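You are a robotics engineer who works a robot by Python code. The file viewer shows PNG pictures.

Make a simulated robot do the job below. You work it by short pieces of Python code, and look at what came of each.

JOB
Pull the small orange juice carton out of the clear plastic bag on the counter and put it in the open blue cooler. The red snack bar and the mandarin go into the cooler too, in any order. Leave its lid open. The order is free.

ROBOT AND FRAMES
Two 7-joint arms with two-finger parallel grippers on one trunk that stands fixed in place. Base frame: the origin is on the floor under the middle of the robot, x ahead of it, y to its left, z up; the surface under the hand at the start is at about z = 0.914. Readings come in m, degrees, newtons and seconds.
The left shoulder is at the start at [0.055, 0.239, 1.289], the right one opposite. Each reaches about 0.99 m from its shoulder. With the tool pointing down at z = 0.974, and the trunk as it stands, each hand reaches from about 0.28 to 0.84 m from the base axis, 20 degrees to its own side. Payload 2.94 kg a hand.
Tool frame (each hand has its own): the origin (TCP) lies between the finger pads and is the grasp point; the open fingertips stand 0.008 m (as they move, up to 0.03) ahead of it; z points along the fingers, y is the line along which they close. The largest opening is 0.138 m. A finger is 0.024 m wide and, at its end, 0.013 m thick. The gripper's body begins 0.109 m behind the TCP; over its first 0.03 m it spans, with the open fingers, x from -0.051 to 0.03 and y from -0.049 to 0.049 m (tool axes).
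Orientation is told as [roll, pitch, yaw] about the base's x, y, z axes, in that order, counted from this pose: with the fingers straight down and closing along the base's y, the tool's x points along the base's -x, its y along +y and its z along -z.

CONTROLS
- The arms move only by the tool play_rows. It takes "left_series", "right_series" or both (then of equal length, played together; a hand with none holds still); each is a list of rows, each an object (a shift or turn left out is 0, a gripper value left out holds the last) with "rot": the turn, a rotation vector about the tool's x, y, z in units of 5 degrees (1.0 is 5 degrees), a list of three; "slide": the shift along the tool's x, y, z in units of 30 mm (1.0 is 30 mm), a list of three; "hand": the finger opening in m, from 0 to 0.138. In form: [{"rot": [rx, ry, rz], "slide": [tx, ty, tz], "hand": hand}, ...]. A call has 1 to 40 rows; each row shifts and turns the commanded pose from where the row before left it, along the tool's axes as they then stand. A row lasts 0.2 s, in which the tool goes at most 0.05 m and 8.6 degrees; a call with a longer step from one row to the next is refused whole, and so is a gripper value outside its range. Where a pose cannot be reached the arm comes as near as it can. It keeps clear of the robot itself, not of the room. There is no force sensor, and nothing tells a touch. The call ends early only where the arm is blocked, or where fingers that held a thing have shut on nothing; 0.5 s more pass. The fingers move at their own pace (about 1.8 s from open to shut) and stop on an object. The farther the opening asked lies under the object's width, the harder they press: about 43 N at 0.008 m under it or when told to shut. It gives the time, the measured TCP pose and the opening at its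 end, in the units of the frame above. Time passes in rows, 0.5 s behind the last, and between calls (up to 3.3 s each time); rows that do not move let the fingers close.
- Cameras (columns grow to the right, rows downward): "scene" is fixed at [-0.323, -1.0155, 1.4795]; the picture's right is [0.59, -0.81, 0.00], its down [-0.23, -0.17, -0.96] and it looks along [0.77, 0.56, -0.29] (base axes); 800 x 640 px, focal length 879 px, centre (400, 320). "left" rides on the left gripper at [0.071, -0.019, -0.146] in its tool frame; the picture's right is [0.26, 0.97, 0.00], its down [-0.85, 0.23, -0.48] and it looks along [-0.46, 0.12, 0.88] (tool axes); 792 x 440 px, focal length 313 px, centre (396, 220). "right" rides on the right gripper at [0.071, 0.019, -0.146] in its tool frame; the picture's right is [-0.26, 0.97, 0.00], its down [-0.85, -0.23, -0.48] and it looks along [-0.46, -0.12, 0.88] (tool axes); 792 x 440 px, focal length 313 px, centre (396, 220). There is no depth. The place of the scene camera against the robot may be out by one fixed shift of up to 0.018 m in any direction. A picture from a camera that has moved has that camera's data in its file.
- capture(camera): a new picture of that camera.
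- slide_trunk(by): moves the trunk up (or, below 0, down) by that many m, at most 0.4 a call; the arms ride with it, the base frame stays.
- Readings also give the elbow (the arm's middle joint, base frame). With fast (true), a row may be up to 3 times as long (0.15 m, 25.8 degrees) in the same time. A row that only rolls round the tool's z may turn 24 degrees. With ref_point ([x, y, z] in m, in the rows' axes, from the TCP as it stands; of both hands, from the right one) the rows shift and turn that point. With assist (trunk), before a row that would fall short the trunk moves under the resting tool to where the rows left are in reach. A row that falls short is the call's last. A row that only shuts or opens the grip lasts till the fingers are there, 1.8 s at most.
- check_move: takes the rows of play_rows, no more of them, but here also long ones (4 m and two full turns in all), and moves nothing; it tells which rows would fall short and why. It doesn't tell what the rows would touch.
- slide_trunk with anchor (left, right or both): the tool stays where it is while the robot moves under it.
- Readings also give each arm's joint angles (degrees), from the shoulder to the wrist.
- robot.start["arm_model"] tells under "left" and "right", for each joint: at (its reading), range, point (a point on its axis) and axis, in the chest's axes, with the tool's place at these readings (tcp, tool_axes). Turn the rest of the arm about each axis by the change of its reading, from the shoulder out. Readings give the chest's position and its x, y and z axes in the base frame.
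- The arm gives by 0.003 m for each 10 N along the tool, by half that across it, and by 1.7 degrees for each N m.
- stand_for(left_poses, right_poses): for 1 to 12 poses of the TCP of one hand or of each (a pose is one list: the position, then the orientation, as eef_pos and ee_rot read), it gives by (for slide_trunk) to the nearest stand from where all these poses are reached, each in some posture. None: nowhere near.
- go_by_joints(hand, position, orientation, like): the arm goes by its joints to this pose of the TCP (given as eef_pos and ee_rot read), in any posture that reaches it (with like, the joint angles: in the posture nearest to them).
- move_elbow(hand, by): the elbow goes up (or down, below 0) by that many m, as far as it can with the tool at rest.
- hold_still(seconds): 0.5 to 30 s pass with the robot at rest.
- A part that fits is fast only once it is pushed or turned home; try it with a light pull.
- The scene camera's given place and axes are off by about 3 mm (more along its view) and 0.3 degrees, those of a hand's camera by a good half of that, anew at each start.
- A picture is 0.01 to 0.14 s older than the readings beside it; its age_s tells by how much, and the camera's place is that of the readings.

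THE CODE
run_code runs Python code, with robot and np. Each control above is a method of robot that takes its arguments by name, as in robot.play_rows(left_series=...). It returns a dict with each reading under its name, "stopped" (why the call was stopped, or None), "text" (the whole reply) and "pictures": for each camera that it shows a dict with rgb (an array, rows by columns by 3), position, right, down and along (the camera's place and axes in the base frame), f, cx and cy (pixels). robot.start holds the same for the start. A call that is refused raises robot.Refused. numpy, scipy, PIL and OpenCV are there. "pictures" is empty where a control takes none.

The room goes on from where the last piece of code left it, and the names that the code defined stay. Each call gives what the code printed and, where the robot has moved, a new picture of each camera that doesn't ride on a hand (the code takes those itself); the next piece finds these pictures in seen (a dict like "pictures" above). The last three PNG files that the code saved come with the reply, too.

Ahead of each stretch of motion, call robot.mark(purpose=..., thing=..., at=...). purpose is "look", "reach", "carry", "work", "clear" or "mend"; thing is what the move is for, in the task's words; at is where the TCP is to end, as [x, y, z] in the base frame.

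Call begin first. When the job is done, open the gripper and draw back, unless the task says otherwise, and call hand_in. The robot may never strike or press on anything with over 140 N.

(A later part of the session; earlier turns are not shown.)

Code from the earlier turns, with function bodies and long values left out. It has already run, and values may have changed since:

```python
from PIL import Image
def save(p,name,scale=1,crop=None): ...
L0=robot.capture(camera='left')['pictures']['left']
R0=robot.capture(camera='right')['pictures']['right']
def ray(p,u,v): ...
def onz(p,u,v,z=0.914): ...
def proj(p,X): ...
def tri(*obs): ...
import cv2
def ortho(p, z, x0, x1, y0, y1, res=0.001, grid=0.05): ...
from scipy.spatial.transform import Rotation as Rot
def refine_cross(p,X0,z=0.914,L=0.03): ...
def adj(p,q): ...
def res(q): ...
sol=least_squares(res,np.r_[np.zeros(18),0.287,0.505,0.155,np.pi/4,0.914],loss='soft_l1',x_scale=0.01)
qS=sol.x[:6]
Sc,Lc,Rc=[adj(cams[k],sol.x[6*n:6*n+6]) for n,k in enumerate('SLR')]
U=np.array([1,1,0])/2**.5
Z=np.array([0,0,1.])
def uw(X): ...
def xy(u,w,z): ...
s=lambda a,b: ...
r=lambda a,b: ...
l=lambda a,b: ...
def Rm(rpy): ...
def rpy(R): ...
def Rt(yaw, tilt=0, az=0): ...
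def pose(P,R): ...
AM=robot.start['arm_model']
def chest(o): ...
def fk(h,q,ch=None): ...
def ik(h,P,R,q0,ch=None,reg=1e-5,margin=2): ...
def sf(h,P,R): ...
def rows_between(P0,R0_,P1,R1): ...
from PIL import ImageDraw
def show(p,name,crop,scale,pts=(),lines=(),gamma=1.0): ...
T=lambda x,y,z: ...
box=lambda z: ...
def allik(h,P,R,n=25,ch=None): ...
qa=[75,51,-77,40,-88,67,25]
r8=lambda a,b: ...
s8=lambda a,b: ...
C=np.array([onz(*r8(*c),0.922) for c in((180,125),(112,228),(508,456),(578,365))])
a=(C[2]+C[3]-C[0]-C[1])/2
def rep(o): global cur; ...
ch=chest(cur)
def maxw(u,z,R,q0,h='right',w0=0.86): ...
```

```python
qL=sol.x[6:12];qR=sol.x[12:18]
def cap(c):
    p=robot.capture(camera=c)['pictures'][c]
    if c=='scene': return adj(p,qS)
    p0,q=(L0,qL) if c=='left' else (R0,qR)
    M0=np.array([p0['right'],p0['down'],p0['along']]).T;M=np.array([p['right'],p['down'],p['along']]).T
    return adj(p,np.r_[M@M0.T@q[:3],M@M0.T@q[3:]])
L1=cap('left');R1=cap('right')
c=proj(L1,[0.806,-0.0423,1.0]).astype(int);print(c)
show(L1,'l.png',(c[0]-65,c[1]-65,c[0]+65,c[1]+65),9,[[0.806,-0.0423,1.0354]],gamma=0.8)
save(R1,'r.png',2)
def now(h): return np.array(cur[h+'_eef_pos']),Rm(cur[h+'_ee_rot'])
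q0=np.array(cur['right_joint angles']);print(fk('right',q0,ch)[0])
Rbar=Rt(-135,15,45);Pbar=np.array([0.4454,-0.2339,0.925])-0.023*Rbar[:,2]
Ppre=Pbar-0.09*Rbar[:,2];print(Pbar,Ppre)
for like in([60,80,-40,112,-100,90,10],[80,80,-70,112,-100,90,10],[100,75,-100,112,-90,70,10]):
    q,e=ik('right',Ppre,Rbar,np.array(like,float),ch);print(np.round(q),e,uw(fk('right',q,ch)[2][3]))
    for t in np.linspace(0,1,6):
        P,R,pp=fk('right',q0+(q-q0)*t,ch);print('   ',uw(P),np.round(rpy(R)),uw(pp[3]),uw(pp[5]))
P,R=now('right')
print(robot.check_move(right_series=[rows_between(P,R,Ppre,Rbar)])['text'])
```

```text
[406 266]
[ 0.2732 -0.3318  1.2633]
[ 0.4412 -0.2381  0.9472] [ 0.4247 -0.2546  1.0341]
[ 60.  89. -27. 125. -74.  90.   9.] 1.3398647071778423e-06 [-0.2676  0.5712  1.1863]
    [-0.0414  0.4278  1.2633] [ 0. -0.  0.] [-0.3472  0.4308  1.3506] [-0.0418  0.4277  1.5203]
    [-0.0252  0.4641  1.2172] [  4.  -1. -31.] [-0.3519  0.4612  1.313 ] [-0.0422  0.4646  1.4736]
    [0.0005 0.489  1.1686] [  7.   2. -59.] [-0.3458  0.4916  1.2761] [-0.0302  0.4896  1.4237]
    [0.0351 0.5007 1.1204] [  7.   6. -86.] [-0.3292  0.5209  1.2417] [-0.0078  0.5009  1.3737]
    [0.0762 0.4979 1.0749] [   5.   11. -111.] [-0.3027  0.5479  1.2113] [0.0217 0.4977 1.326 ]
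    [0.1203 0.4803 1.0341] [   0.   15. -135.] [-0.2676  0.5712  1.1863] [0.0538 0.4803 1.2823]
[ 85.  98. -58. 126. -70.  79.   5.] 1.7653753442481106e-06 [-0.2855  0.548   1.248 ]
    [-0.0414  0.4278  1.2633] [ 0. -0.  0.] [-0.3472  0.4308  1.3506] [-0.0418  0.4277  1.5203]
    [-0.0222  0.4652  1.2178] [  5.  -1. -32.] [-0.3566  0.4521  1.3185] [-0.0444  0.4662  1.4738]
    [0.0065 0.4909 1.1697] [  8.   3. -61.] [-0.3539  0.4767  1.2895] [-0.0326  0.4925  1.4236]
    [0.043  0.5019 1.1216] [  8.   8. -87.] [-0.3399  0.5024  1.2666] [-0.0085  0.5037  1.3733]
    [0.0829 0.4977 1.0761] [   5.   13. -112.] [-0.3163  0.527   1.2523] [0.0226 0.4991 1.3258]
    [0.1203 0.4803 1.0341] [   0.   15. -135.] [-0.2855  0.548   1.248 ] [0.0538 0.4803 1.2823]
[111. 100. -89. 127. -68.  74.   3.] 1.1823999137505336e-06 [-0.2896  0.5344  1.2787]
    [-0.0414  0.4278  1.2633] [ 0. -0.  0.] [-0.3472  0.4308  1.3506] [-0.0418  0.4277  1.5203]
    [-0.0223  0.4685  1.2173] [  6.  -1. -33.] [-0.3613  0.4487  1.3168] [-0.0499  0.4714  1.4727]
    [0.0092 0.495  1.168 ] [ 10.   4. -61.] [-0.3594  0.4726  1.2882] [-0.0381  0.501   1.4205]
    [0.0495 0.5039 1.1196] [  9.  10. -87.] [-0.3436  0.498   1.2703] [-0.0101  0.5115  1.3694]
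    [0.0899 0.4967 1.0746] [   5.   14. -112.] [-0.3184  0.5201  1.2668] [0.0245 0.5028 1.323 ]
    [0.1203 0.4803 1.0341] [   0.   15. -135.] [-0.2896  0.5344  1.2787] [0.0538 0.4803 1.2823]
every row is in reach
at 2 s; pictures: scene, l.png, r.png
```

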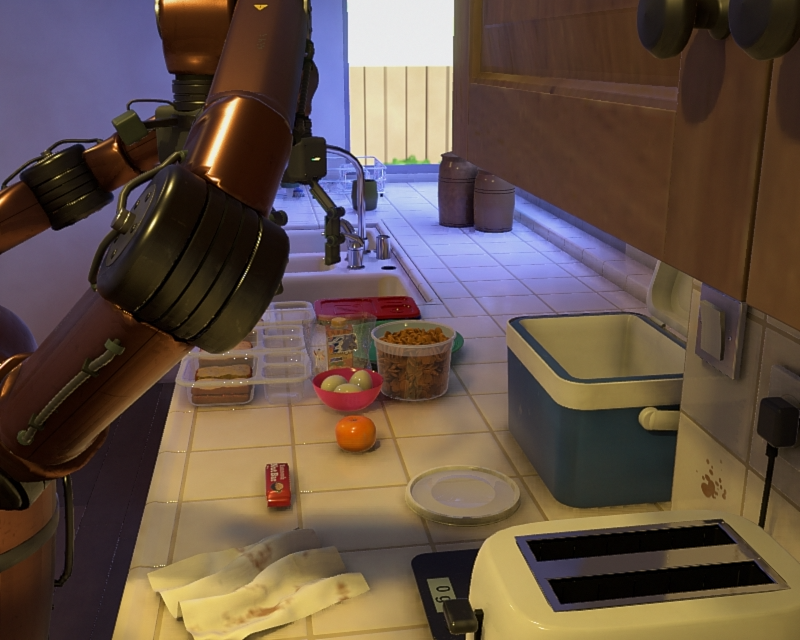

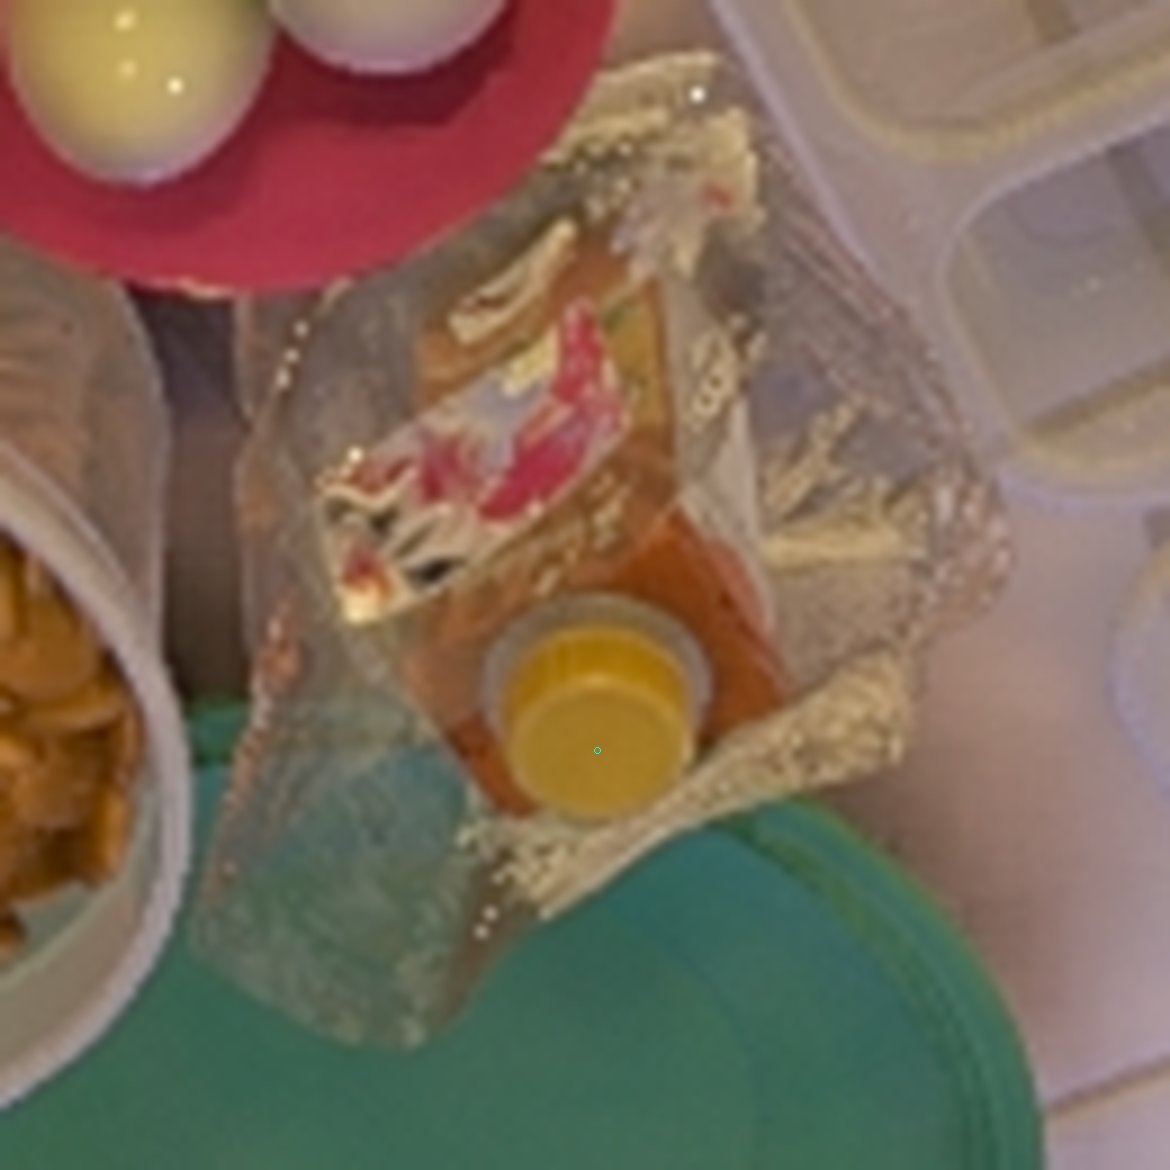

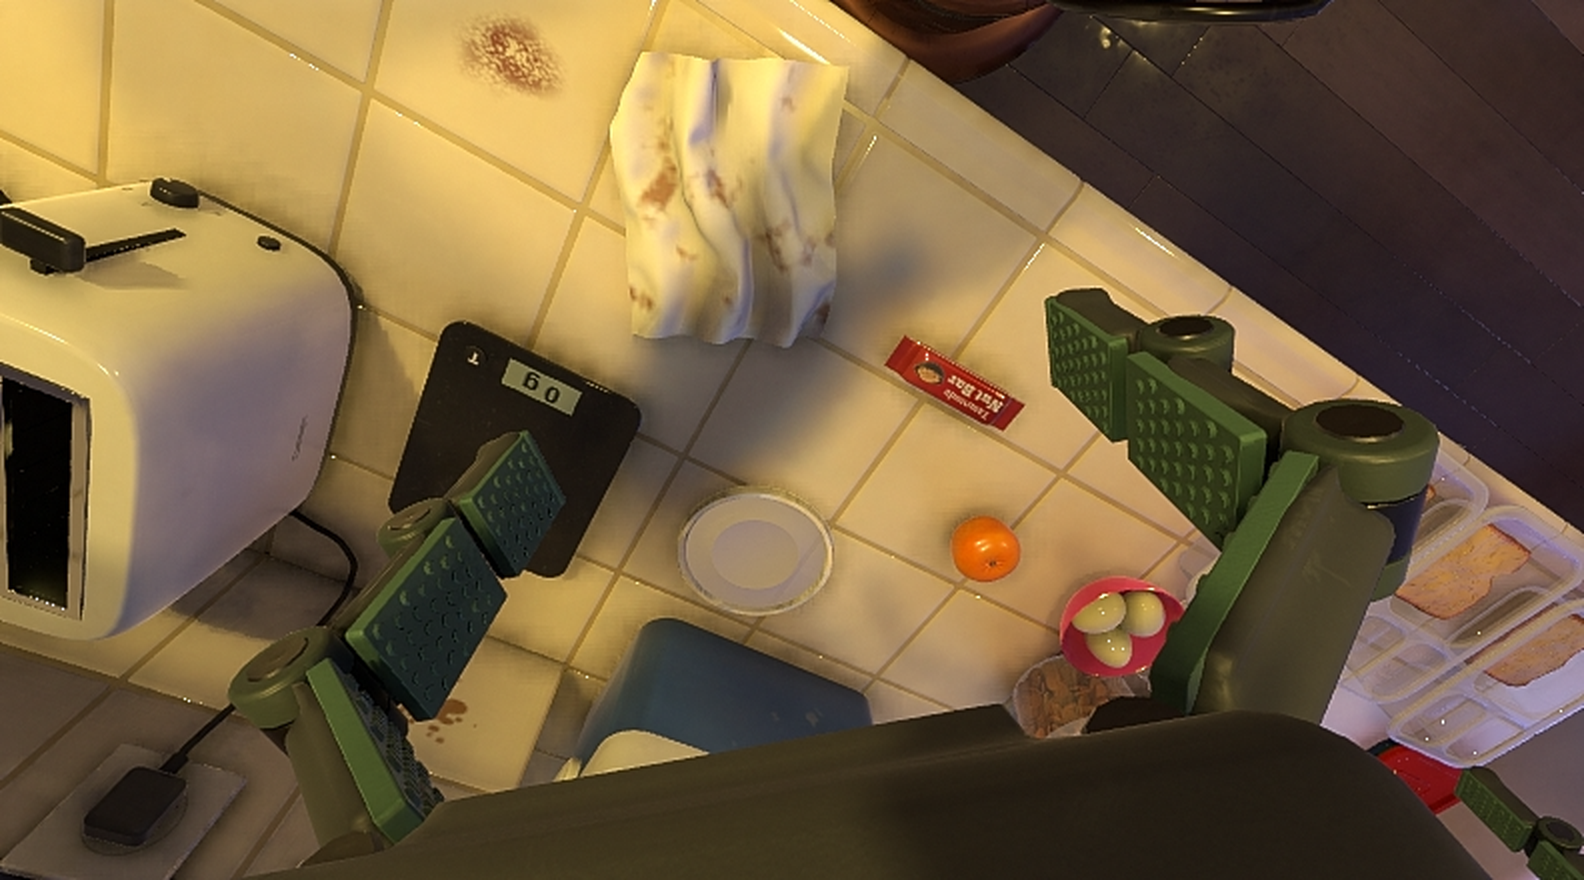

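```python
Pbar=np.array([0.4454,-0.2339,0.926])+0.008*U-0.023*Rbar[:,2]
Ppre=Pbar-0.10*Rbar[:,2]
q,e=ik('right',Ppre,Rbar,np.array([88,98,-62,126,-70,79,5.]),ch)
rep(robot.go_by_joints(hand='right',position=[float(v) for v in Ppre],orientation=[float(v) for v in rpy(Rbar)],like=[float(v) for v in q]))
R2=cap('right')
show(R2,'r.png',(0,0,792,440),2,[C.mean(0)],[list(C)+[C[0]]])
```

```text
time: 6.0
left_eef_pos: [0.6375, -0.1043, 1.1927]
left_ee_rot: [0.1, 0.2, 0.1]
left_opening: 0.1377
left_joint angles: [120.5, 14.5, -54.9, 48.4, 96.8, -115.5, 65.1]
left_elbow: [0.4171, 0.1362, 1.297]
right_eef_pos: [0.4287, -0.2509, 1.0443]
right_ee_rot: [-0.1, 14.8, -135.3]
right_opening: 0.1379
right_joint angles: [90.4, 97.6, -62.9, 125.2, -68.6, 79.8, 5.8]
right_elbow: [0.192, -0.5823, 1.2538]
trunk travel left (down, up): [-0.299, 0.435]
chest position: [0.0432, -0.0, 1.1292]
chest axes: [[0.9925, 0.0, -0.1219], [0.0, 1.0, 0.0004], [0.1219, -0.0004, 0.9925]]
at 6 s; pictures: scene, r.png
```

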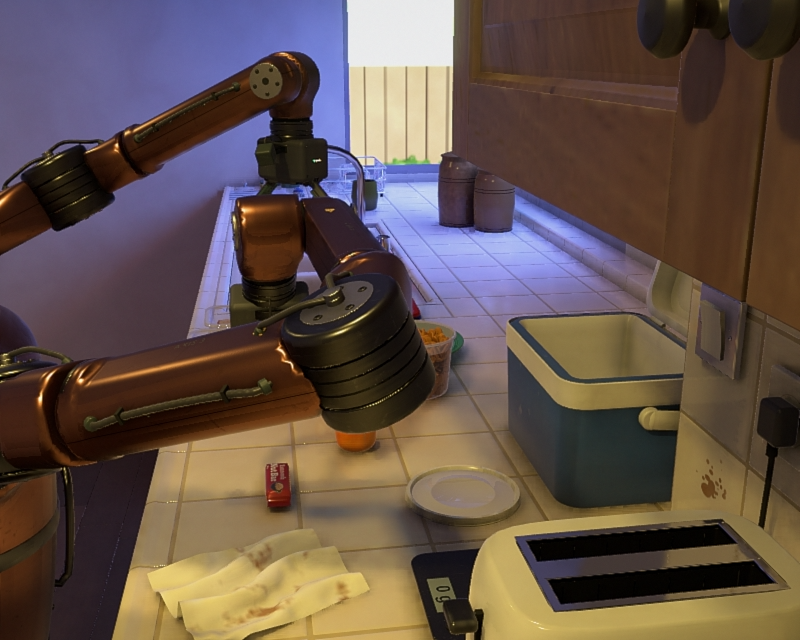

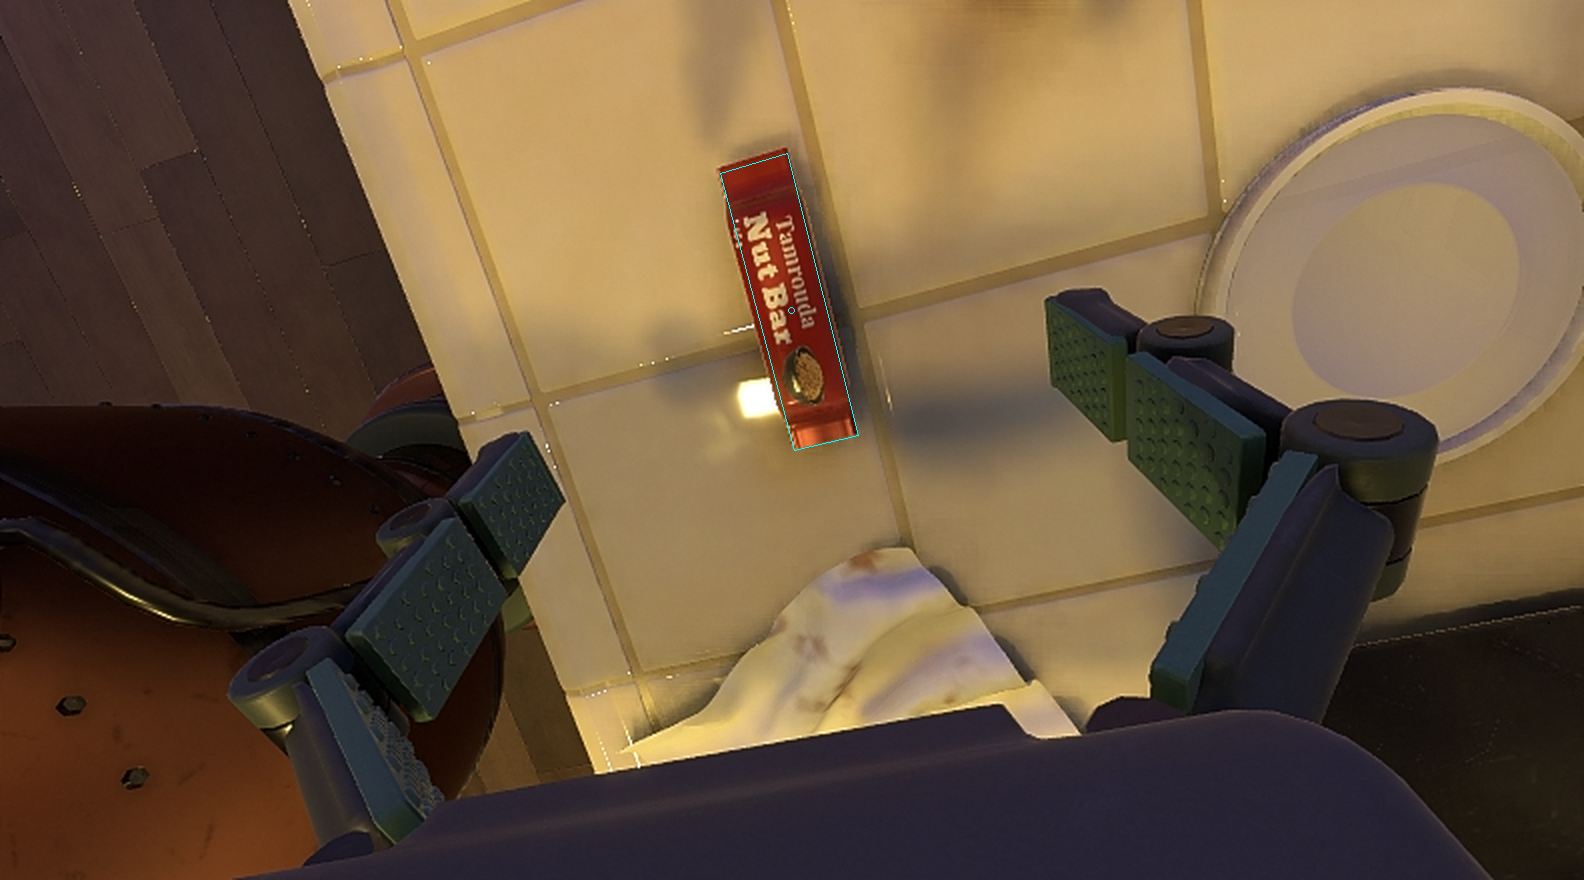

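```python
from scipy.spatial.transform import Slerp
from scipy.ndimage import gaussian_filter1d
def path(wps,n=None,step=0.035,dstep=6.5,smooth=0.02,ease=0.6):
    # wps: list of (P,R); returns n poses along a rounded path, eased at both ends
    Ps=np.array([w[0] for w in wps],float);Rs=Rot.from_matrix([w[1] for w in wps])
    d=np.maximum(np.linalg.norm(np.diff(Ps,axis=0),axis=1),np.degrees((Rs[:-1].inv()*Rs[1:]).magnitude())*step/dstep)+1e-6
    s_=np.r_[0,np.cumsum(d)];N=600;ss=np.linspace(0,s_[-1],N)
    P=np.stack([np.interp(ss,s_,Ps[:,i]) for i in range(3)],1)
    Q=Slerp(s_,Rs)(np.clip(ss,0,s_[-1])).as_quat()
    for i in range(1,N):
        if Q[i]@Q[i-1]<0: Q[i]*=-1
    A=np.c_[P,Q]
    if smooth and len(wps)>2:
        E=np.r_[2*A[0]-A[:0:-1],A,2*A[-1]-A[-2::-1]]
        A=gaussian_filter1d(E,smooth/s_[-1]*N,axis=0)[N-1:2*N-1]
    if n is None: n=int(np.ceil(s_[-1]/step))+2
    v=np.ones(n)
    if n>=4: v[0]=v[-1]=1-ease;v[1]=v[-2]=1-ease/2.5
    t=np.cumsum(v)/v.sum()*(N-1)
    B=np.stack([np.interp(t,np.arange(N),A[:,i]) for i in range(7)],1)
    return [(b[:3],Rot.from_quat(b[3:]).as_matrix()) for b in B]
def torows(start,poses,hand=None):
    rows=[];P,R=start
    for i,(P1,R1) in enumerate(poses):
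        rw=rows_between(P,R,P1,R1);rw={k:[float(x) for x in v] for k,v in rw.items()}
        if hand is not None:
            hv=hand.get(i) if isinstance(hand,dict) else hand
            if hv is not None: rw['hand']=float(hv)
        rows.append(rw);P,R=P1,R1
    return rows
def plan(h,wps,hand=None,**k):
    ps=path([now(h)]+wps,**k);return torows(now(h),ps,hand),ps
Rls=Rt(-45,35,-45);Pls=xy(0.54,0.41,1.12)
lr,_=plan('left',[(Pls,Rls)],n=9)
rr,_=plan('right',[(Pbar,Rbar)],hand=0.055,n=9)
chk=robot.check_move(left_series=lr,right_series=rr)['text'];print(chk)
if 'every row' in chk:
    rep(robot.play_rows(left_series=lr+[{}],right_series=rr+[{'hand':0.023}]))
    R3=cap('right');L3=cap('left');save(R3,'r.png',2);save(L3,'l.png',2)
```

```text
every row is in reach
time: 9.2
left_eef_pos: [0.6718, 0.093, 1.1233]
left_ee_rot: [0.3, -35.2, -45.0]
left_opening: 0.1377
left_joint angles: [88.9, 61.8, -49.0, 111.4, 88.7, -77.4, 26.5]
left_elbow: [0.3789, 0.4727, 1.1945]
right_eef_pos: [0.4489, -0.2334, 0.9496]
right_ee_rot: [-0.1, 15.1, -134.7]
right_opening: 0.0336
right_joint angles: [84.2, 91.7, -70.1, 127.1, -80.5, 69.5, 9.8]
right_elbow: [0.227, -0.582, 1.2287]
left joints allow a turn about the tool's z of: [190.0, -140.0]
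right joints allow a turn about the tool's z of: [160.0, -180.0]
trunk travel left (down, up): [-0.299, 0.435]
chest position: [0.0433, 0.0004, 1.1286]
chest axes: [[0.9925, 0.0001, -0.1224], [0.0, 1.0, 0.0001], [0.1224, -0.0001, 0.9925]]
at 9 s; pictures: scene, r.png, l.png
```

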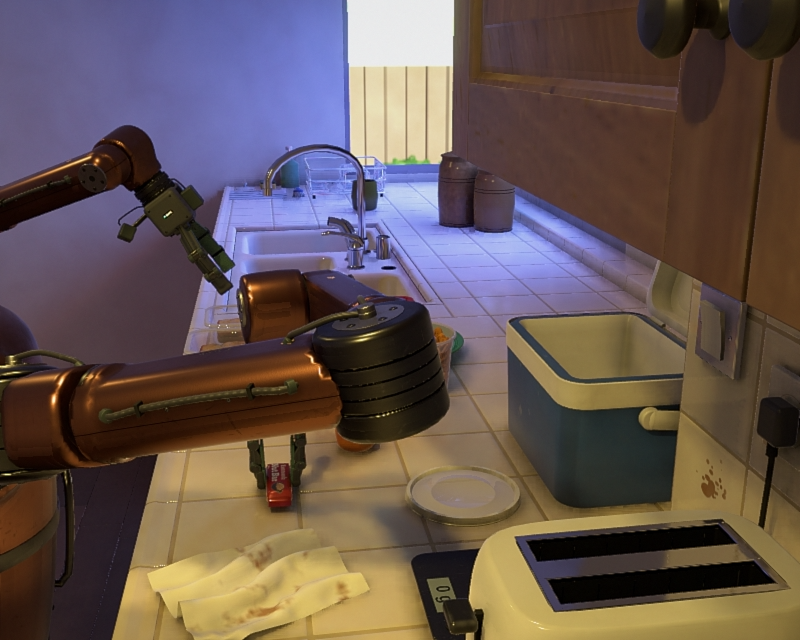

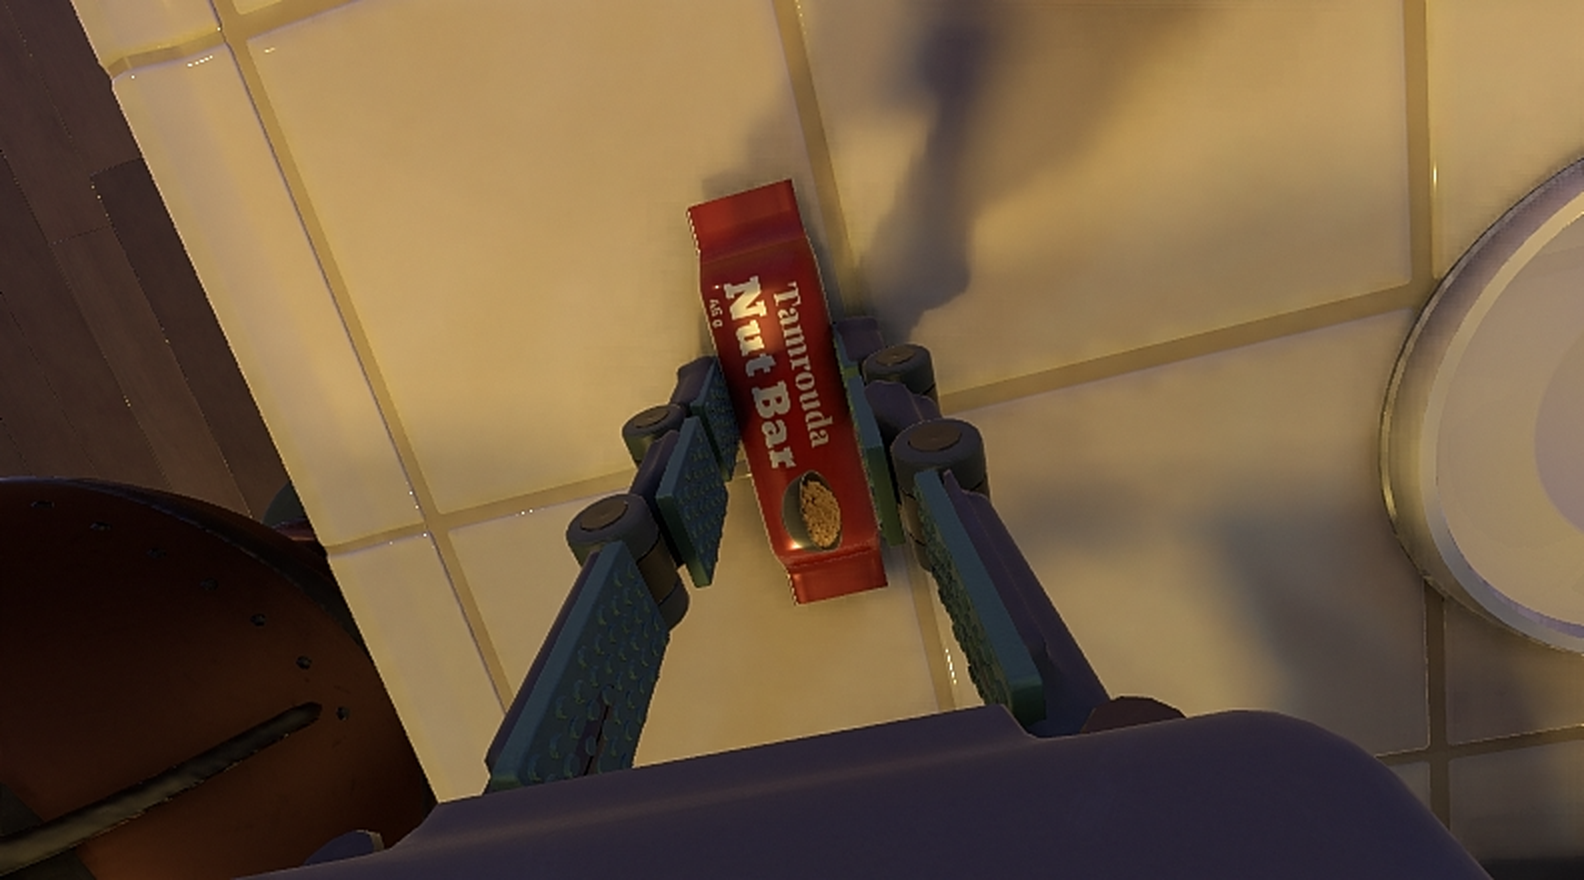

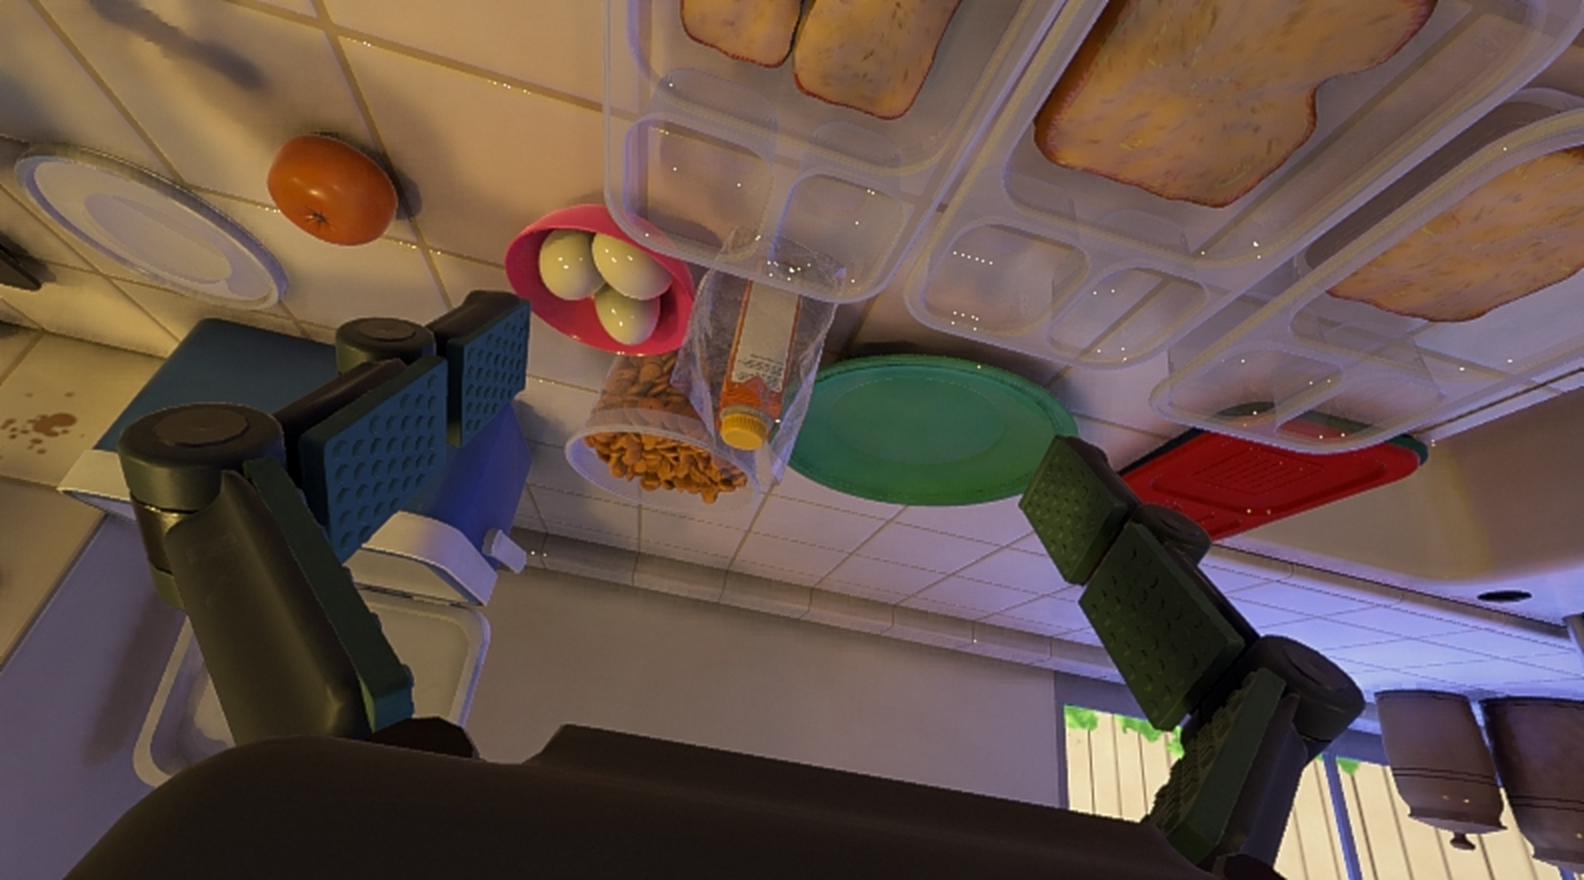

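```python
S3=cap('scene');Pl,Rl=now('left')
show(S3,'s.png',(70,110,260,310),6,[T(0,0,0),T(.071,-.019,-.146),T(0,0,-.257),T(.1,-.019,-.146),T(-.051,0,-.17),T(-.051,0,-.2)],[box(-.109),box(-.139)],0.6)
Rc_=Rt(135,15,-45)
wps=[(xy(0.15,0.50,1.04),Rbar),(xy(0.125,0.72,1.16),Rt(160,20,-20)),(xy(0.12,0.93,1.16),Rt(135,22,-45)),(xy(0.12,0.945,1.07),Rt(135,17,-45)),(xy(0.12,0.962,0.968),Rc_)]
rr,ps=plan('right',wps)
print(len(rr),robot.check_move(right_series=rr)['text'])
q=np.array(cur['right_joint angles'])
for P,R in ps:
    q,e=ik('right',P,R,q,chest(cur));print(uw(P),np.round(q),round(e,4),uw(fk('right',q,chest(cur))[2][3]))
```

```text
27 every row is in reach
[0.152  0.485  0.9627] [ 85.  92. -69. 126. -79.  71.   8.] 0.0 [-0.2514  0.569   1.2317]
[0.1514 0.4899 0.9877] [ 87.  93. -68. 124. -76.  73.   7.] 0.0 [-0.2545  0.5658  1.2386]
[0.1504 0.497  1.0195] [ 90.  94. -66. 122. -72.  77.   5.] 0.0 [-0.2569  0.5625  1.2465]
[0.1489 0.5099 1.0428] [ 92.  94. -65. 120. -71.  80.   6.] 0.0 [-0.2596  0.5595  1.2519]
[0.1466 0.5296 1.0561] [ 93.  95. -65. 117. -71.  81.   9.] 0.0 [-0.2635  0.5567  1.2551]
[0.1443 0.5506 1.0676] [ 93.  96. -65. 115. -72.  83.  13.] 0.0 [-0.266   0.5547  1.2575]
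[0.1419 0.5715 1.079 ] [ 94.  96. -65. 112. -73.  84.  17.] 0.0 [-0.2666  0.5536  1.2596]
[0.1395 0.5925 1.0905] [ 95.  96. -65. 109. -75.  86.  20.] 0.0 [-0.2656  0.5535  1.2616]
[0.1371 0.6135 1.1019] [ 97.  95. -66. 106. -76.  88.  24.] 0.0 [-0.2629  0.554   1.2636]
[0.1347 0.6345 1.1134] [ 98.  95. -66. 103. -78.  90.  28.] 0.0 [-0.2587  0.5553  1.2656]
[0.1323 0.6555 1.1248] [ 99.  94. -66. 100. -79.  92.  32.] 0.0 [-0.2531  0.5571  1.2677]
[0.1299 0.6765 1.1363] [100.  93. -66.  96. -81.  94.  35.] 0.0 [-0.246   0.5593  1.2701]
[0.1276 0.6976 1.1476] [101.  91. -67.  92. -83.  96.  38.] 0.0 [-0.2376  0.5617  1.2727]
[0.1255 0.721  1.1568] [103.  90. -67.  88. -86.  97.  41.] 0.0 [-0.2277  0.5646  1.275 ]
[0.1243 0.7512 1.1598] [103.  88. -68.  82. -88.  98.  41.] 0.0 [-0.216   0.5685  1.2754]
[0.1235 0.7845 1.16  ] [103.  86. -69.  76. -91.  97.  40.] 0.0 [-0.2017  0.5728  1.275 ]
[0.1227 0.818  1.16  ] [104.  83. -70.  69. -93.  97.  39.] 0.0 [-0.1845  0.5771  1.2749]
[0.1219 0.8515 1.16  ] [104.  80. -71.  60. -95.  97.  38.] 0.0 [-0.1636  0.581   1.2752]
[0.1211 0.8849 1.1599] [105.  76. -72.  51. -98.  96.  36.] 0.0 [-0.1379  0.5838  1.276 ]
[0.1204 0.9155 1.1565] [ 106.   71.  -73.   40. -100.   94.   33.] 0.0 [-0.1082  0.5851  1.276 ]
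[0.12   0.9324 1.137 ] [ 104.   68.  -74.   34. -100.   93.   31.] 0.0 [-0.0902  0.5873  1.2681]
[0.12   0.9391 1.1054] [101.  67. -73.  32. -99.  91.  30.] 0.0 [-0.0849  0.5915  1.2536]
[0.12   0.9446 1.0724] [ 98.  66. -73.  30. -97.  90.  30.] 0.0 [-0.0801  0.5954  1.238 ]
[0.12   0.9501 1.0393] [ 95.  65. -72.  29. -96.  88.  29.] 0.0 [-0.0771  0.5988  1.222 ]
[0.12   0.9556 1.0063] [ 92.  64. -72.  28. -96.  85.  28.] 0.0 [-0.0734  0.6014  1.2057]
[0.12   0.9598 0.9812] [ 90.  63. -72.  26. -95.  84.  27.] 0.0 [-0.0685  0.6027  1.193 ]
[0.12  0.962 0.968] [ 89.  62. -72.  25. -95.  83.  27.] 0.0 [-0.0651  0.6032  1.1862]
at 9 s; pictures: scene, s.png
```

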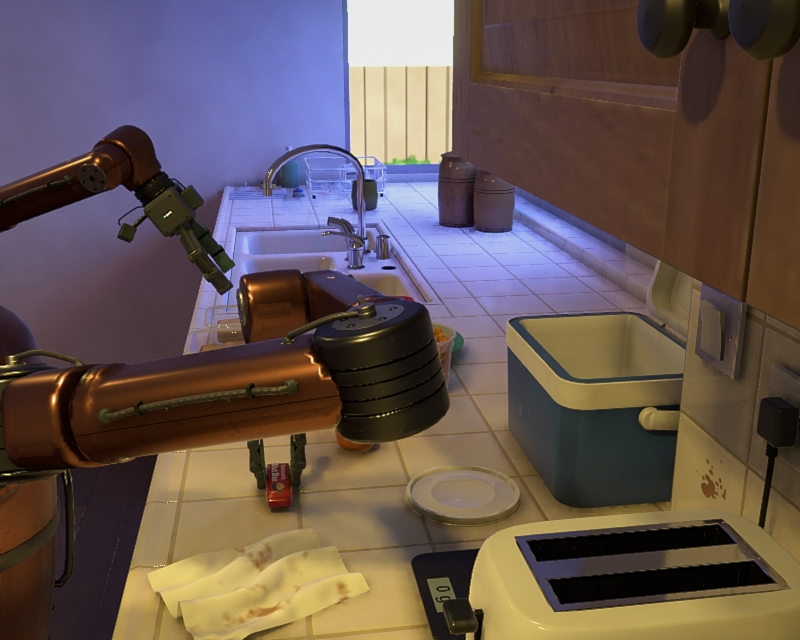

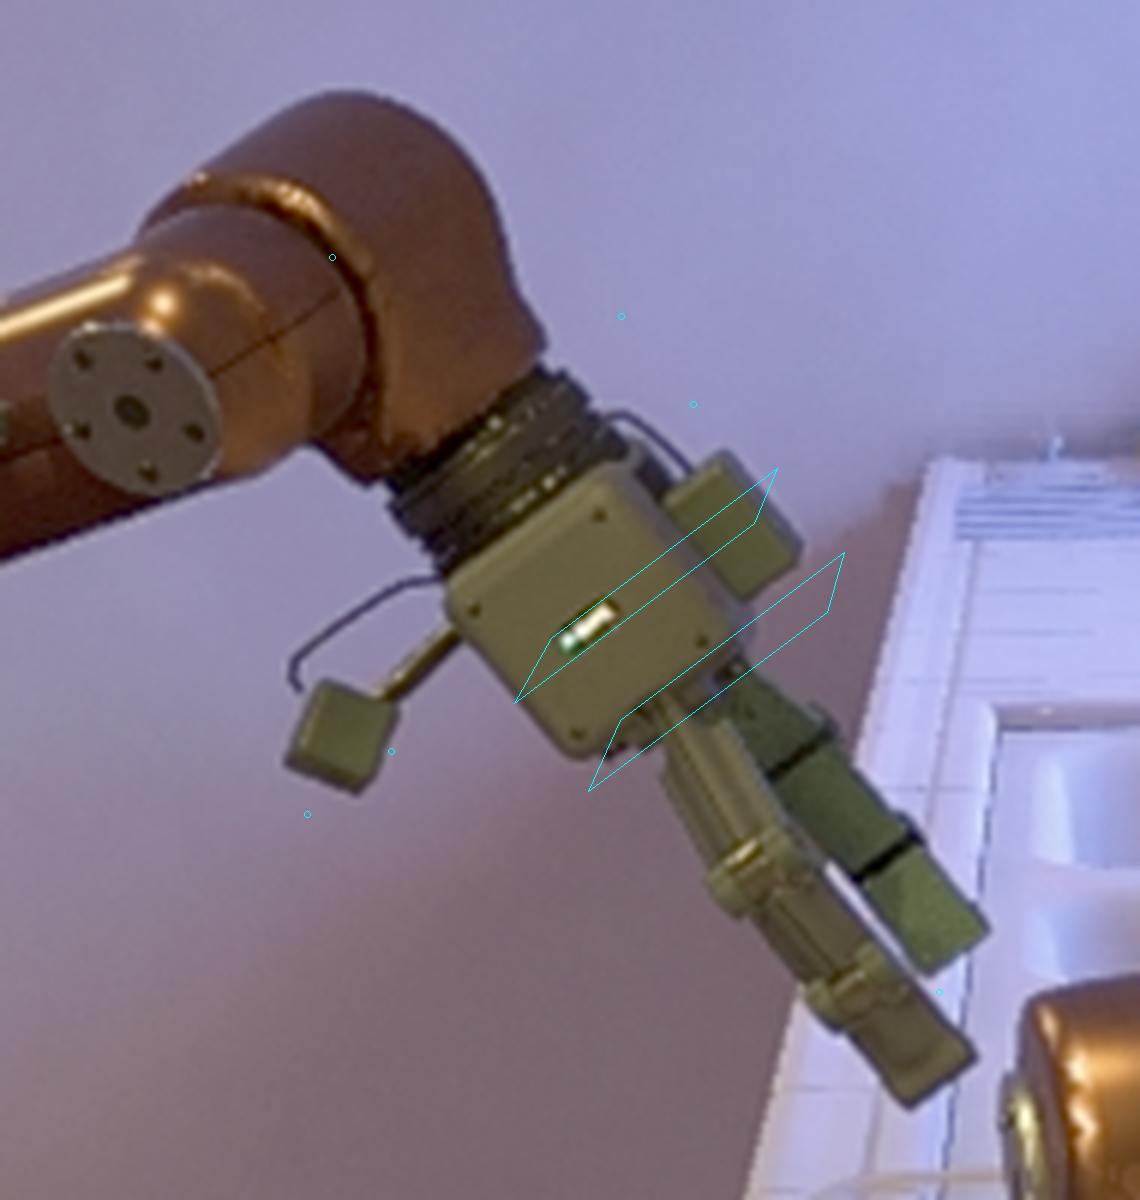

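```python
def fka(h,q,ch):
    m=AM[h];cp,cR=ch;R=np.eye(3);t=np.zeros(3);pts=[];ax=[]
    for i in range(7):
        p=np.array(m['point'][i]);a=np.array(m['axis'][i]);a=a/np.linalg.norm(a)
        pts.append(cp+cR@(R@p+t));ax.append(cR@R@a)
        Ri=cv2.Rodrigues(a*np.radians(q[i]-m['at'][i]))[0]
        t=t+R@(p-Ri@p);R=R@Ri
    return np.array(pts),np.array(ax)
def spheres(h,q,ch):
    p,a=fka(h,q,ch)
    e=p[4]+a[4]*((p[5]-p[4])@a[4]);e0=p[4]+a[4]*((p[3]-p[4])@a[4])
    S=[(p[3],0.068),(e0,0.068)]+[(p[4]+(e-p[4])*t,0.04-0.007*t) for t in np.linspace(0,1,8)]+[(p[5],0.053),((p[5]+e)/2,0.042)]+[(p[2]+(p[3]-p[2])*t,0.045) for t in np.linspace(0,1,6)]
    return S
def dbox(X,lo,hi): return np.linalg.norm(np.maximum(0,np.maximum(np.array(lo)-X,X-np.array(hi))))
OBS=dict(cab=([-2,0.66,1.388],[-0.085,1.0,2.5]),wall=([-2,0.965,0.9],[-0.02,1.3,2.5]),toast=([-0.45,0.62,0.9],[-0.27,0.92,1.11]),counter=([-2,0.305,0],[3,1.3,0.93]),cool=([0.02,0.83,0.9],[0.325,1.07,1.097]))
def clear(h,q):
    S=spheres(h,q,chest(cur))
    return {k:round(float(min(dbox(uw(c),*b)-r_ for c,r_ in S)),3) for k,b in OBS.items()}
def sim(h,ps,q=None,every=3):
    q=np.array(cur[h+'_joint angles'] if q is None else q);mn={k:9 for k in OBS};me=0
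    for i,(P,R) in enumerate(ps):
        q,e=ik(h,P,R,q,chest(cur),margin=0);c=clear(h,q);mn={k:min(mn[k],c[k]) for k in c};me=max(me,e)
        if every and (i%every==0 or i==len(ps)-1): print(i,uw(P),np.round(q),round(e,4),uw(fk(h,q,chest(cur))[2][3]),c['cab'])
    print('min clear',mn,'err',round(me,4));return q
im=Image.fromarray(S3['rgb']).resize((1200,960));d=ImageDraw.Draw(im)
for h in('left','right'):
    for c,r_ in spheres(h,cur[h+'_joint angles'],chest(cur)):
        u,v=proj(S3,c)*1.5;k=r_*S3['f']*1.5/((c-S3['position'])@S3['along']);d.ellipse((u-k,v-k,u+k,v+k),outline=(0,255,255))
im.save('s.png')
print(sim('left',path([(np.array([0.6375,-0.1043,1.1927]),Rt(0)),(Pls,Rls)],n=20),[120.5,14.5,-54.9,48.4,96.8,-115.5,65.1],0),cur['left_joint angles'])
sim('right',ps,every=0)
wps=[(xy(0.165,0.50,1.02),Rbar),(xy(0.175,0.73,1.14),Rt(155,27,-25)),(xy(0.15,0.86,1.16),Rt(140,25,-40)),(xy(0.122,0.935,1.15),Rt(135,22,-45))]
rr,ps=plan('right',wps,step=0.04,dstep=8);sim('right',ps);print(len(rr),robot.check_move(right_series=rr)['text'])
```

```text
min clear {'cab': 0.402, 'wall': 0.546, 'toast': 0.656, 'counter': 0.304, 'cool': 0.419} err 0.0
[ 83.5779  56.9177 -40.8248 110.7143  84.9435 -83.9688  26.0542] [88.9, 61.8, -49.0, 111.4, 88.7, -77.4, 26.5]
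min clear {'cab': -0.001, 'wall': 0.058, 'toast': 0.065, 'counter': 0.182, 'cool': 0.066} err 0.0
0 [0.1549 0.486  0.9638] [ 85.  92. -69. 125. -79.  71.   8.] 0.0 [-0.2485  0.5703  1.2313] 0.093
3 [0.1662 0.5283 1.0347] [ 91.  92. -67. 118. -75.  79.  12.] 0.0 [-0.2468  0.5661  1.2486] 0.076
6 [0.1694 0.6005 1.0724] [ 95.  92. -67. 110. -80.  82.  27.] 0.0 [-0.2455  0.5639  1.2575] 0.069
9 [0.1725 0.6728 1.1101] [ 99.  89. -68. 100. -87.  88.  42.] 0.0 [-0.2246  0.5691  1.2656] 0.042
12 [0.1704 0.7528 1.1432] [103.  84. -69.  85. -94.  93.  51.] 0.0 [-0.1903  0.5763  1.2736] 0.023
15 [0.1486 0.8602 1.1578] [105.  76. -72.  60. -99.  95.  44.] 0.0 [-0.1421  0.5835  1.2759] 0.022
18 [0.122 0.935 1.15 ] [ 106.   68.  -73.   33. -101.   93.   31.] 0.0 [-0.086   0.5853  1.2735] 0.038
min clear {'cab': 0.02, 'wall': 0.095, 'toast': 0.065, 'counter': 0.194, 'cool': 0.223} err 0.0
19 every row is in reach
at 9 s; pictures: scene, s.png
```

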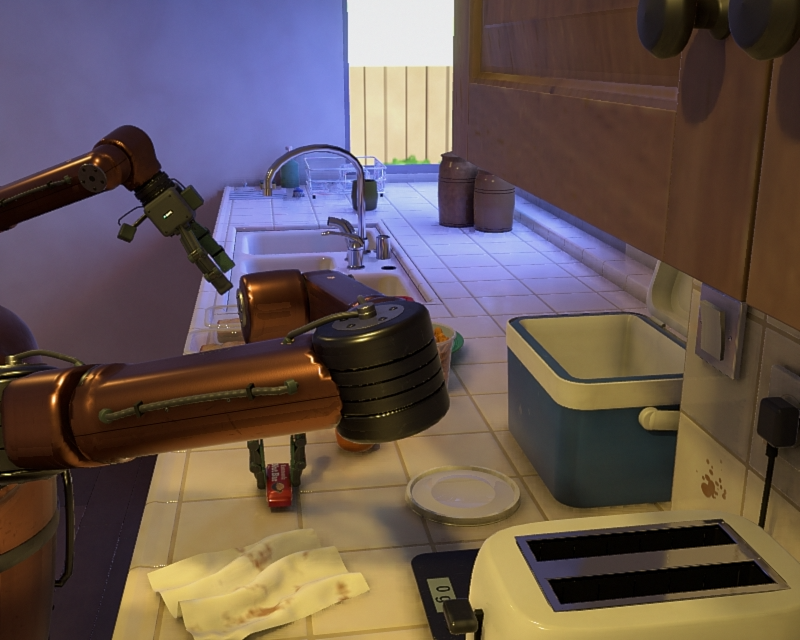

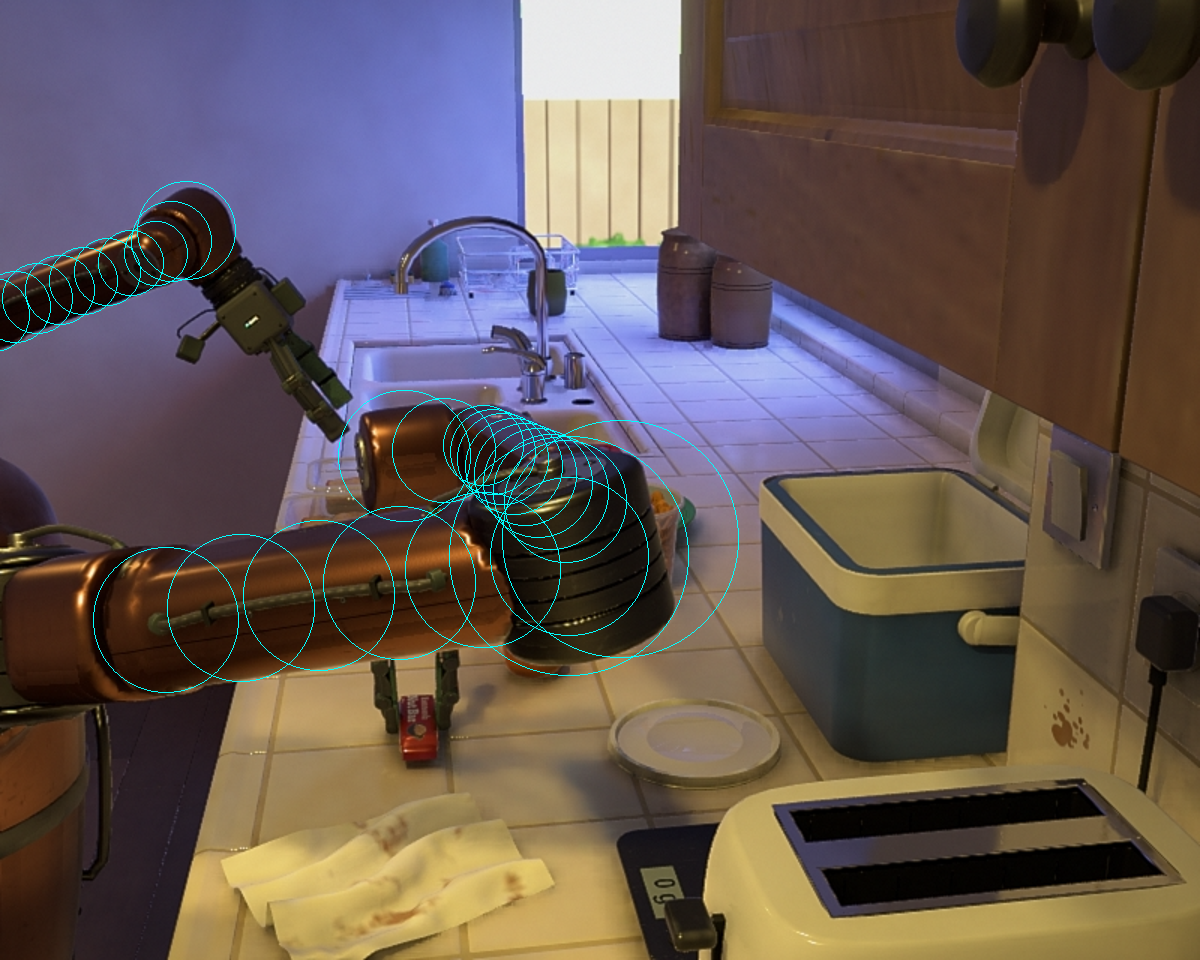

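```python
Rtop=Rt(135,22,-45);Ptop=xy(0.122,0.935,1.16)
lift=[(xy(0.158,0.49,1.0),Rbar),(xy(0.17,0.56,1.11),Rt(-155,17,25))]
rr,ps=plan('right',lift,step=0.04,dstep=8);q1=sim('right',ps);print(len(rr),robot.check_move(right_series=rr)['text'])
Pg,Rg=now('right');barT=[Rg.T@(c+Z*dz-Pg) for c in C for dz in(-0.008,0.012)]
q2,e=ik('right',Ptop,Rtop,np.array([100,65,-48,33,-125,97,31.]),chest(cur));print(q2,e)
for t in np.linspace(0,1,11):
    q=q1+(q2-q1)*t;P,R,pp=fk('right',q,chest(cur));B=np.array([uw(P+R@b) for b in barT])
    print(uw(P),np.round(rpy(R)),uw(pp[3]),clear('right',q)['cab'],B[:,1].max().round(3),B[:,2].min().round(3))
q3=sim('right',path([(Ptop,Rtop),(xy(0.12,0.962,0.968),Rc_)]),q2,0);print(q3)
q4=sim('right',path([(Ptop,Rtop),(xy(0.2,0.75,1.15),Rt(160,22,-20)),(xy(0.268,0.6,0.955),Rt(160,20,-20))]),q2,3)
```

```text
0 [0.1539 0.4846 0.963 ] [ 85.  92. -69. 126. -79.  71.   9.] 0.0 [-0.2492  0.57    1.2314] 0.093
3 [0.1632 0.5205 1.0478] [ 93.  92. -66. 118. -73.  80.  12.] 0.0 [-0.2466  0.5651  1.2523] 0.073
6 [0.17 0.56 1.11] [ 99.  91. -65. 109. -72.  88.  19.] 0.0 [-0.235   0.5651  1.2661] 0.056
min clear {'cab': 0.056, 'wall': 0.297, 'toast': 0.065, 'counter': 0.194, 'cool': 0.258} err 0.0
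7 every row is in reach
[  99.2311   64.8211  -47.1192   32.486  -122.5702   99.6934   28.2744] 1.4635633675117038e-07
[0.17 0.56 1.11] [  -0.   17. -155.] [-0.235   0.5651  1.2661] 0.056 0.593 1.072
[0.1889 0.6115 1.133 ] [   2.   21. -161.] [-0.2195  0.5708  1.2656] 0.04 0.652 1.091
[0.2015 0.6615 1.1548] [   3.   24. -167.] [-0.2038  0.5757  1.2649] 0.028 0.708 1.109
[0.2078 0.7096 1.1742] [   3.   26. -174.] [-0.1879  0.58    1.2641] 0.021 0.762 1.126
[0.2081 0.7551 1.1897] [  2.  28. 179.] [-0.1719  0.5837  1.2631] 0.017 0.813 1.139
[0.203  0.7974 1.2002] [  2.  30. 172.] [-0.1559  0.5866  1.2619] 0.018 0.859 1.149
[0.1931 0.8358 1.205 ] [  0.  30. 164.] [-0.1397  0.5888  1.2605] 0.021 0.901 1.154
[0.1792 0.8695 1.2034] [ -1.  29. 156.] [-0.1235  0.5903  1.259 ] 0.027 0.936 1.153
[0.1622 0.8978 1.1952] [ -1.  27. 149.] [-0.1073  0.5912  1.2573] 0.034 0.965 1.146
[0.1428 0.9198 1.1806] [ -1.  25. 142.] [-0.0911  0.5913  1.2554] 0.043 0.986 1.134
[0.122 0.935 1.16 ] [  0.  22. 135.] [-0.0749  0.5908  1.2534] 0.054 0.999 1.117
min clear {'cab': 0.06, 'wall': 0.058, 'toast': 0.114, 'counter': 0.157, 'cool': 0.066} err 0.0
[  83.3106   60.0143  -44.5776   25.6704 -117.349    88.0278   25.9183]
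0 [0.1269 0.9233 1.1594] [  98.   66.  -47.   37. -121.  101.   30.] 0.0 [-0.0855  0.5932  1.2477] 0.054
3 [0.1611 0.8423 1.155 ] [  91.   72.  -43.   61. -112.  105.   36.] 0.0 [-0.1257  0.5987  1.2265] 0.058
6 [0.1974 0.7563 1.1461] [  87.   73.  -41.   77. -105.  106.   40.] 0.0 [-0.1366  0.6004  1.2146] 0.07
9 [0.2242 0.6966 1.0806] [  81.   71.  -41.   89. -104.  104.   52.] 0.0 [-0.1352  0.605   1.1847] 0.117
12 [0.2497 0.6404 1.0076] [  76.   67.  -43.   98. -106.  101.   63.] 0.0 [-0.1184  0.6081  1.151 ] 0.168
15 [0.268 0.6   0.955] [  74.   62.  -46.  103. -110.  100.   70.] 0.0 [-0.0977  0.6077  1.1238] 0.197
min clear {'cab': 0.054, 'wall': 0.105, 'toast': 0.083, 'counter': 0.126, 'cool': 0.155} err 0.0
at 9 s; pictures: scene
```

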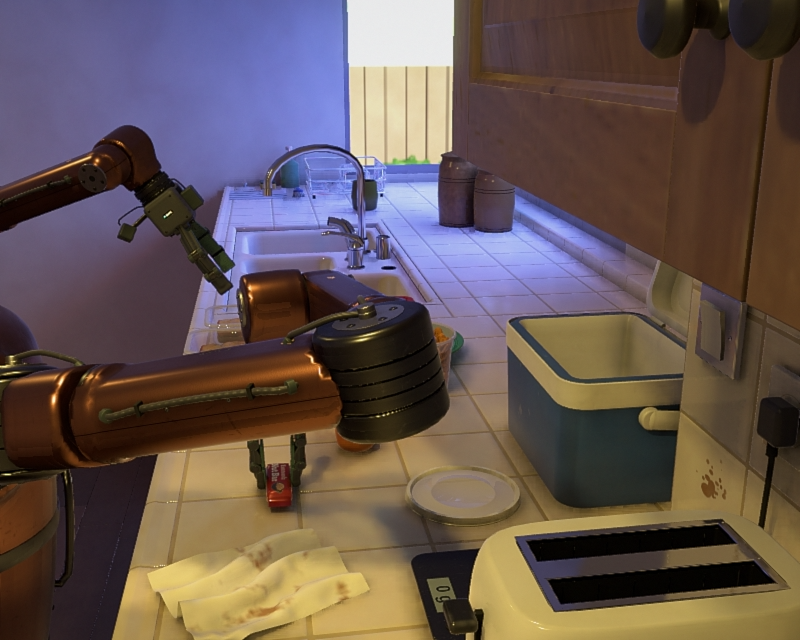

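```python
wps=[(xy(0.17,0.505,1.02),Rbar),(xy(0.20,0.74,1.14),Rt(160,26,-25)),(xy(0.16,0.865,1.158),Rt(142,25,-40)),(xy(0.122,0.935,1.15),Rtop)]
rr,ps=plan('right',wps,step=0.04,dstep=8);print(len(rr))
for like in([66,84,-50,127,-85,84,12],[62,80,-45,127,-87,88,12]):
    q,e=ik('right',Pg,Rg,np.array(like,float),chest(cur));print(q,uw(fk('right',q,chest(cur))[2][3]));sim('right',ps,q,0)
for P,R in ps[9:]:
    B=np.array([uw(P+R@b) for b in barT]);print(uw(P),B[:,1].min().round(3),B[:,1].max().round(3),B[:,2].min().round(3))
```

```text
18
[ 65.1884  87.1287 -46.6112 125.8657 -83.3309  78.0212  10.5413] [-0.2474  0.5806  1.1782]
min clear {'cab': 0.049, 'wall': 0.095, 'toast': 0.016, 'counter': 0.173, 'cool': 0.21} err 0.0
[ 60.3255  84.8823 -40.1408 125.6169 -84.5696  81.2296  10.9029] [-0.245   0.5831  1.1597]
min clear {'cab': 0.055, 'wall': 0.095, 'toast': -0.0, 'counter': 0.165, 'cool': 0.206} err 0.0
[0.1946 0.698  1.1185] 0.638 0.758 1.073
[0.1975 0.7253 1.132 ] 0.663 0.789 1.085
[0.1941 0.7563 1.1418] 0.693 0.822 1.094
[0.1835 0.7916 1.1474] 0.728 0.858 1.1
[0.172  0.8274 1.1525] 0.764 0.894 1.106
[0.1594 0.8627 1.1561] 0.799 0.929 1.11
[0.1428 0.8965 1.1543] 0.833 0.961 1.109
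[0.1292 0.9217 1.1515] 0.859 0.986 1.108
[0.122 0.935 1.15 ] 0.872 0.999 1.107
at 9 s; pictures: none, as the robot has not moved
```

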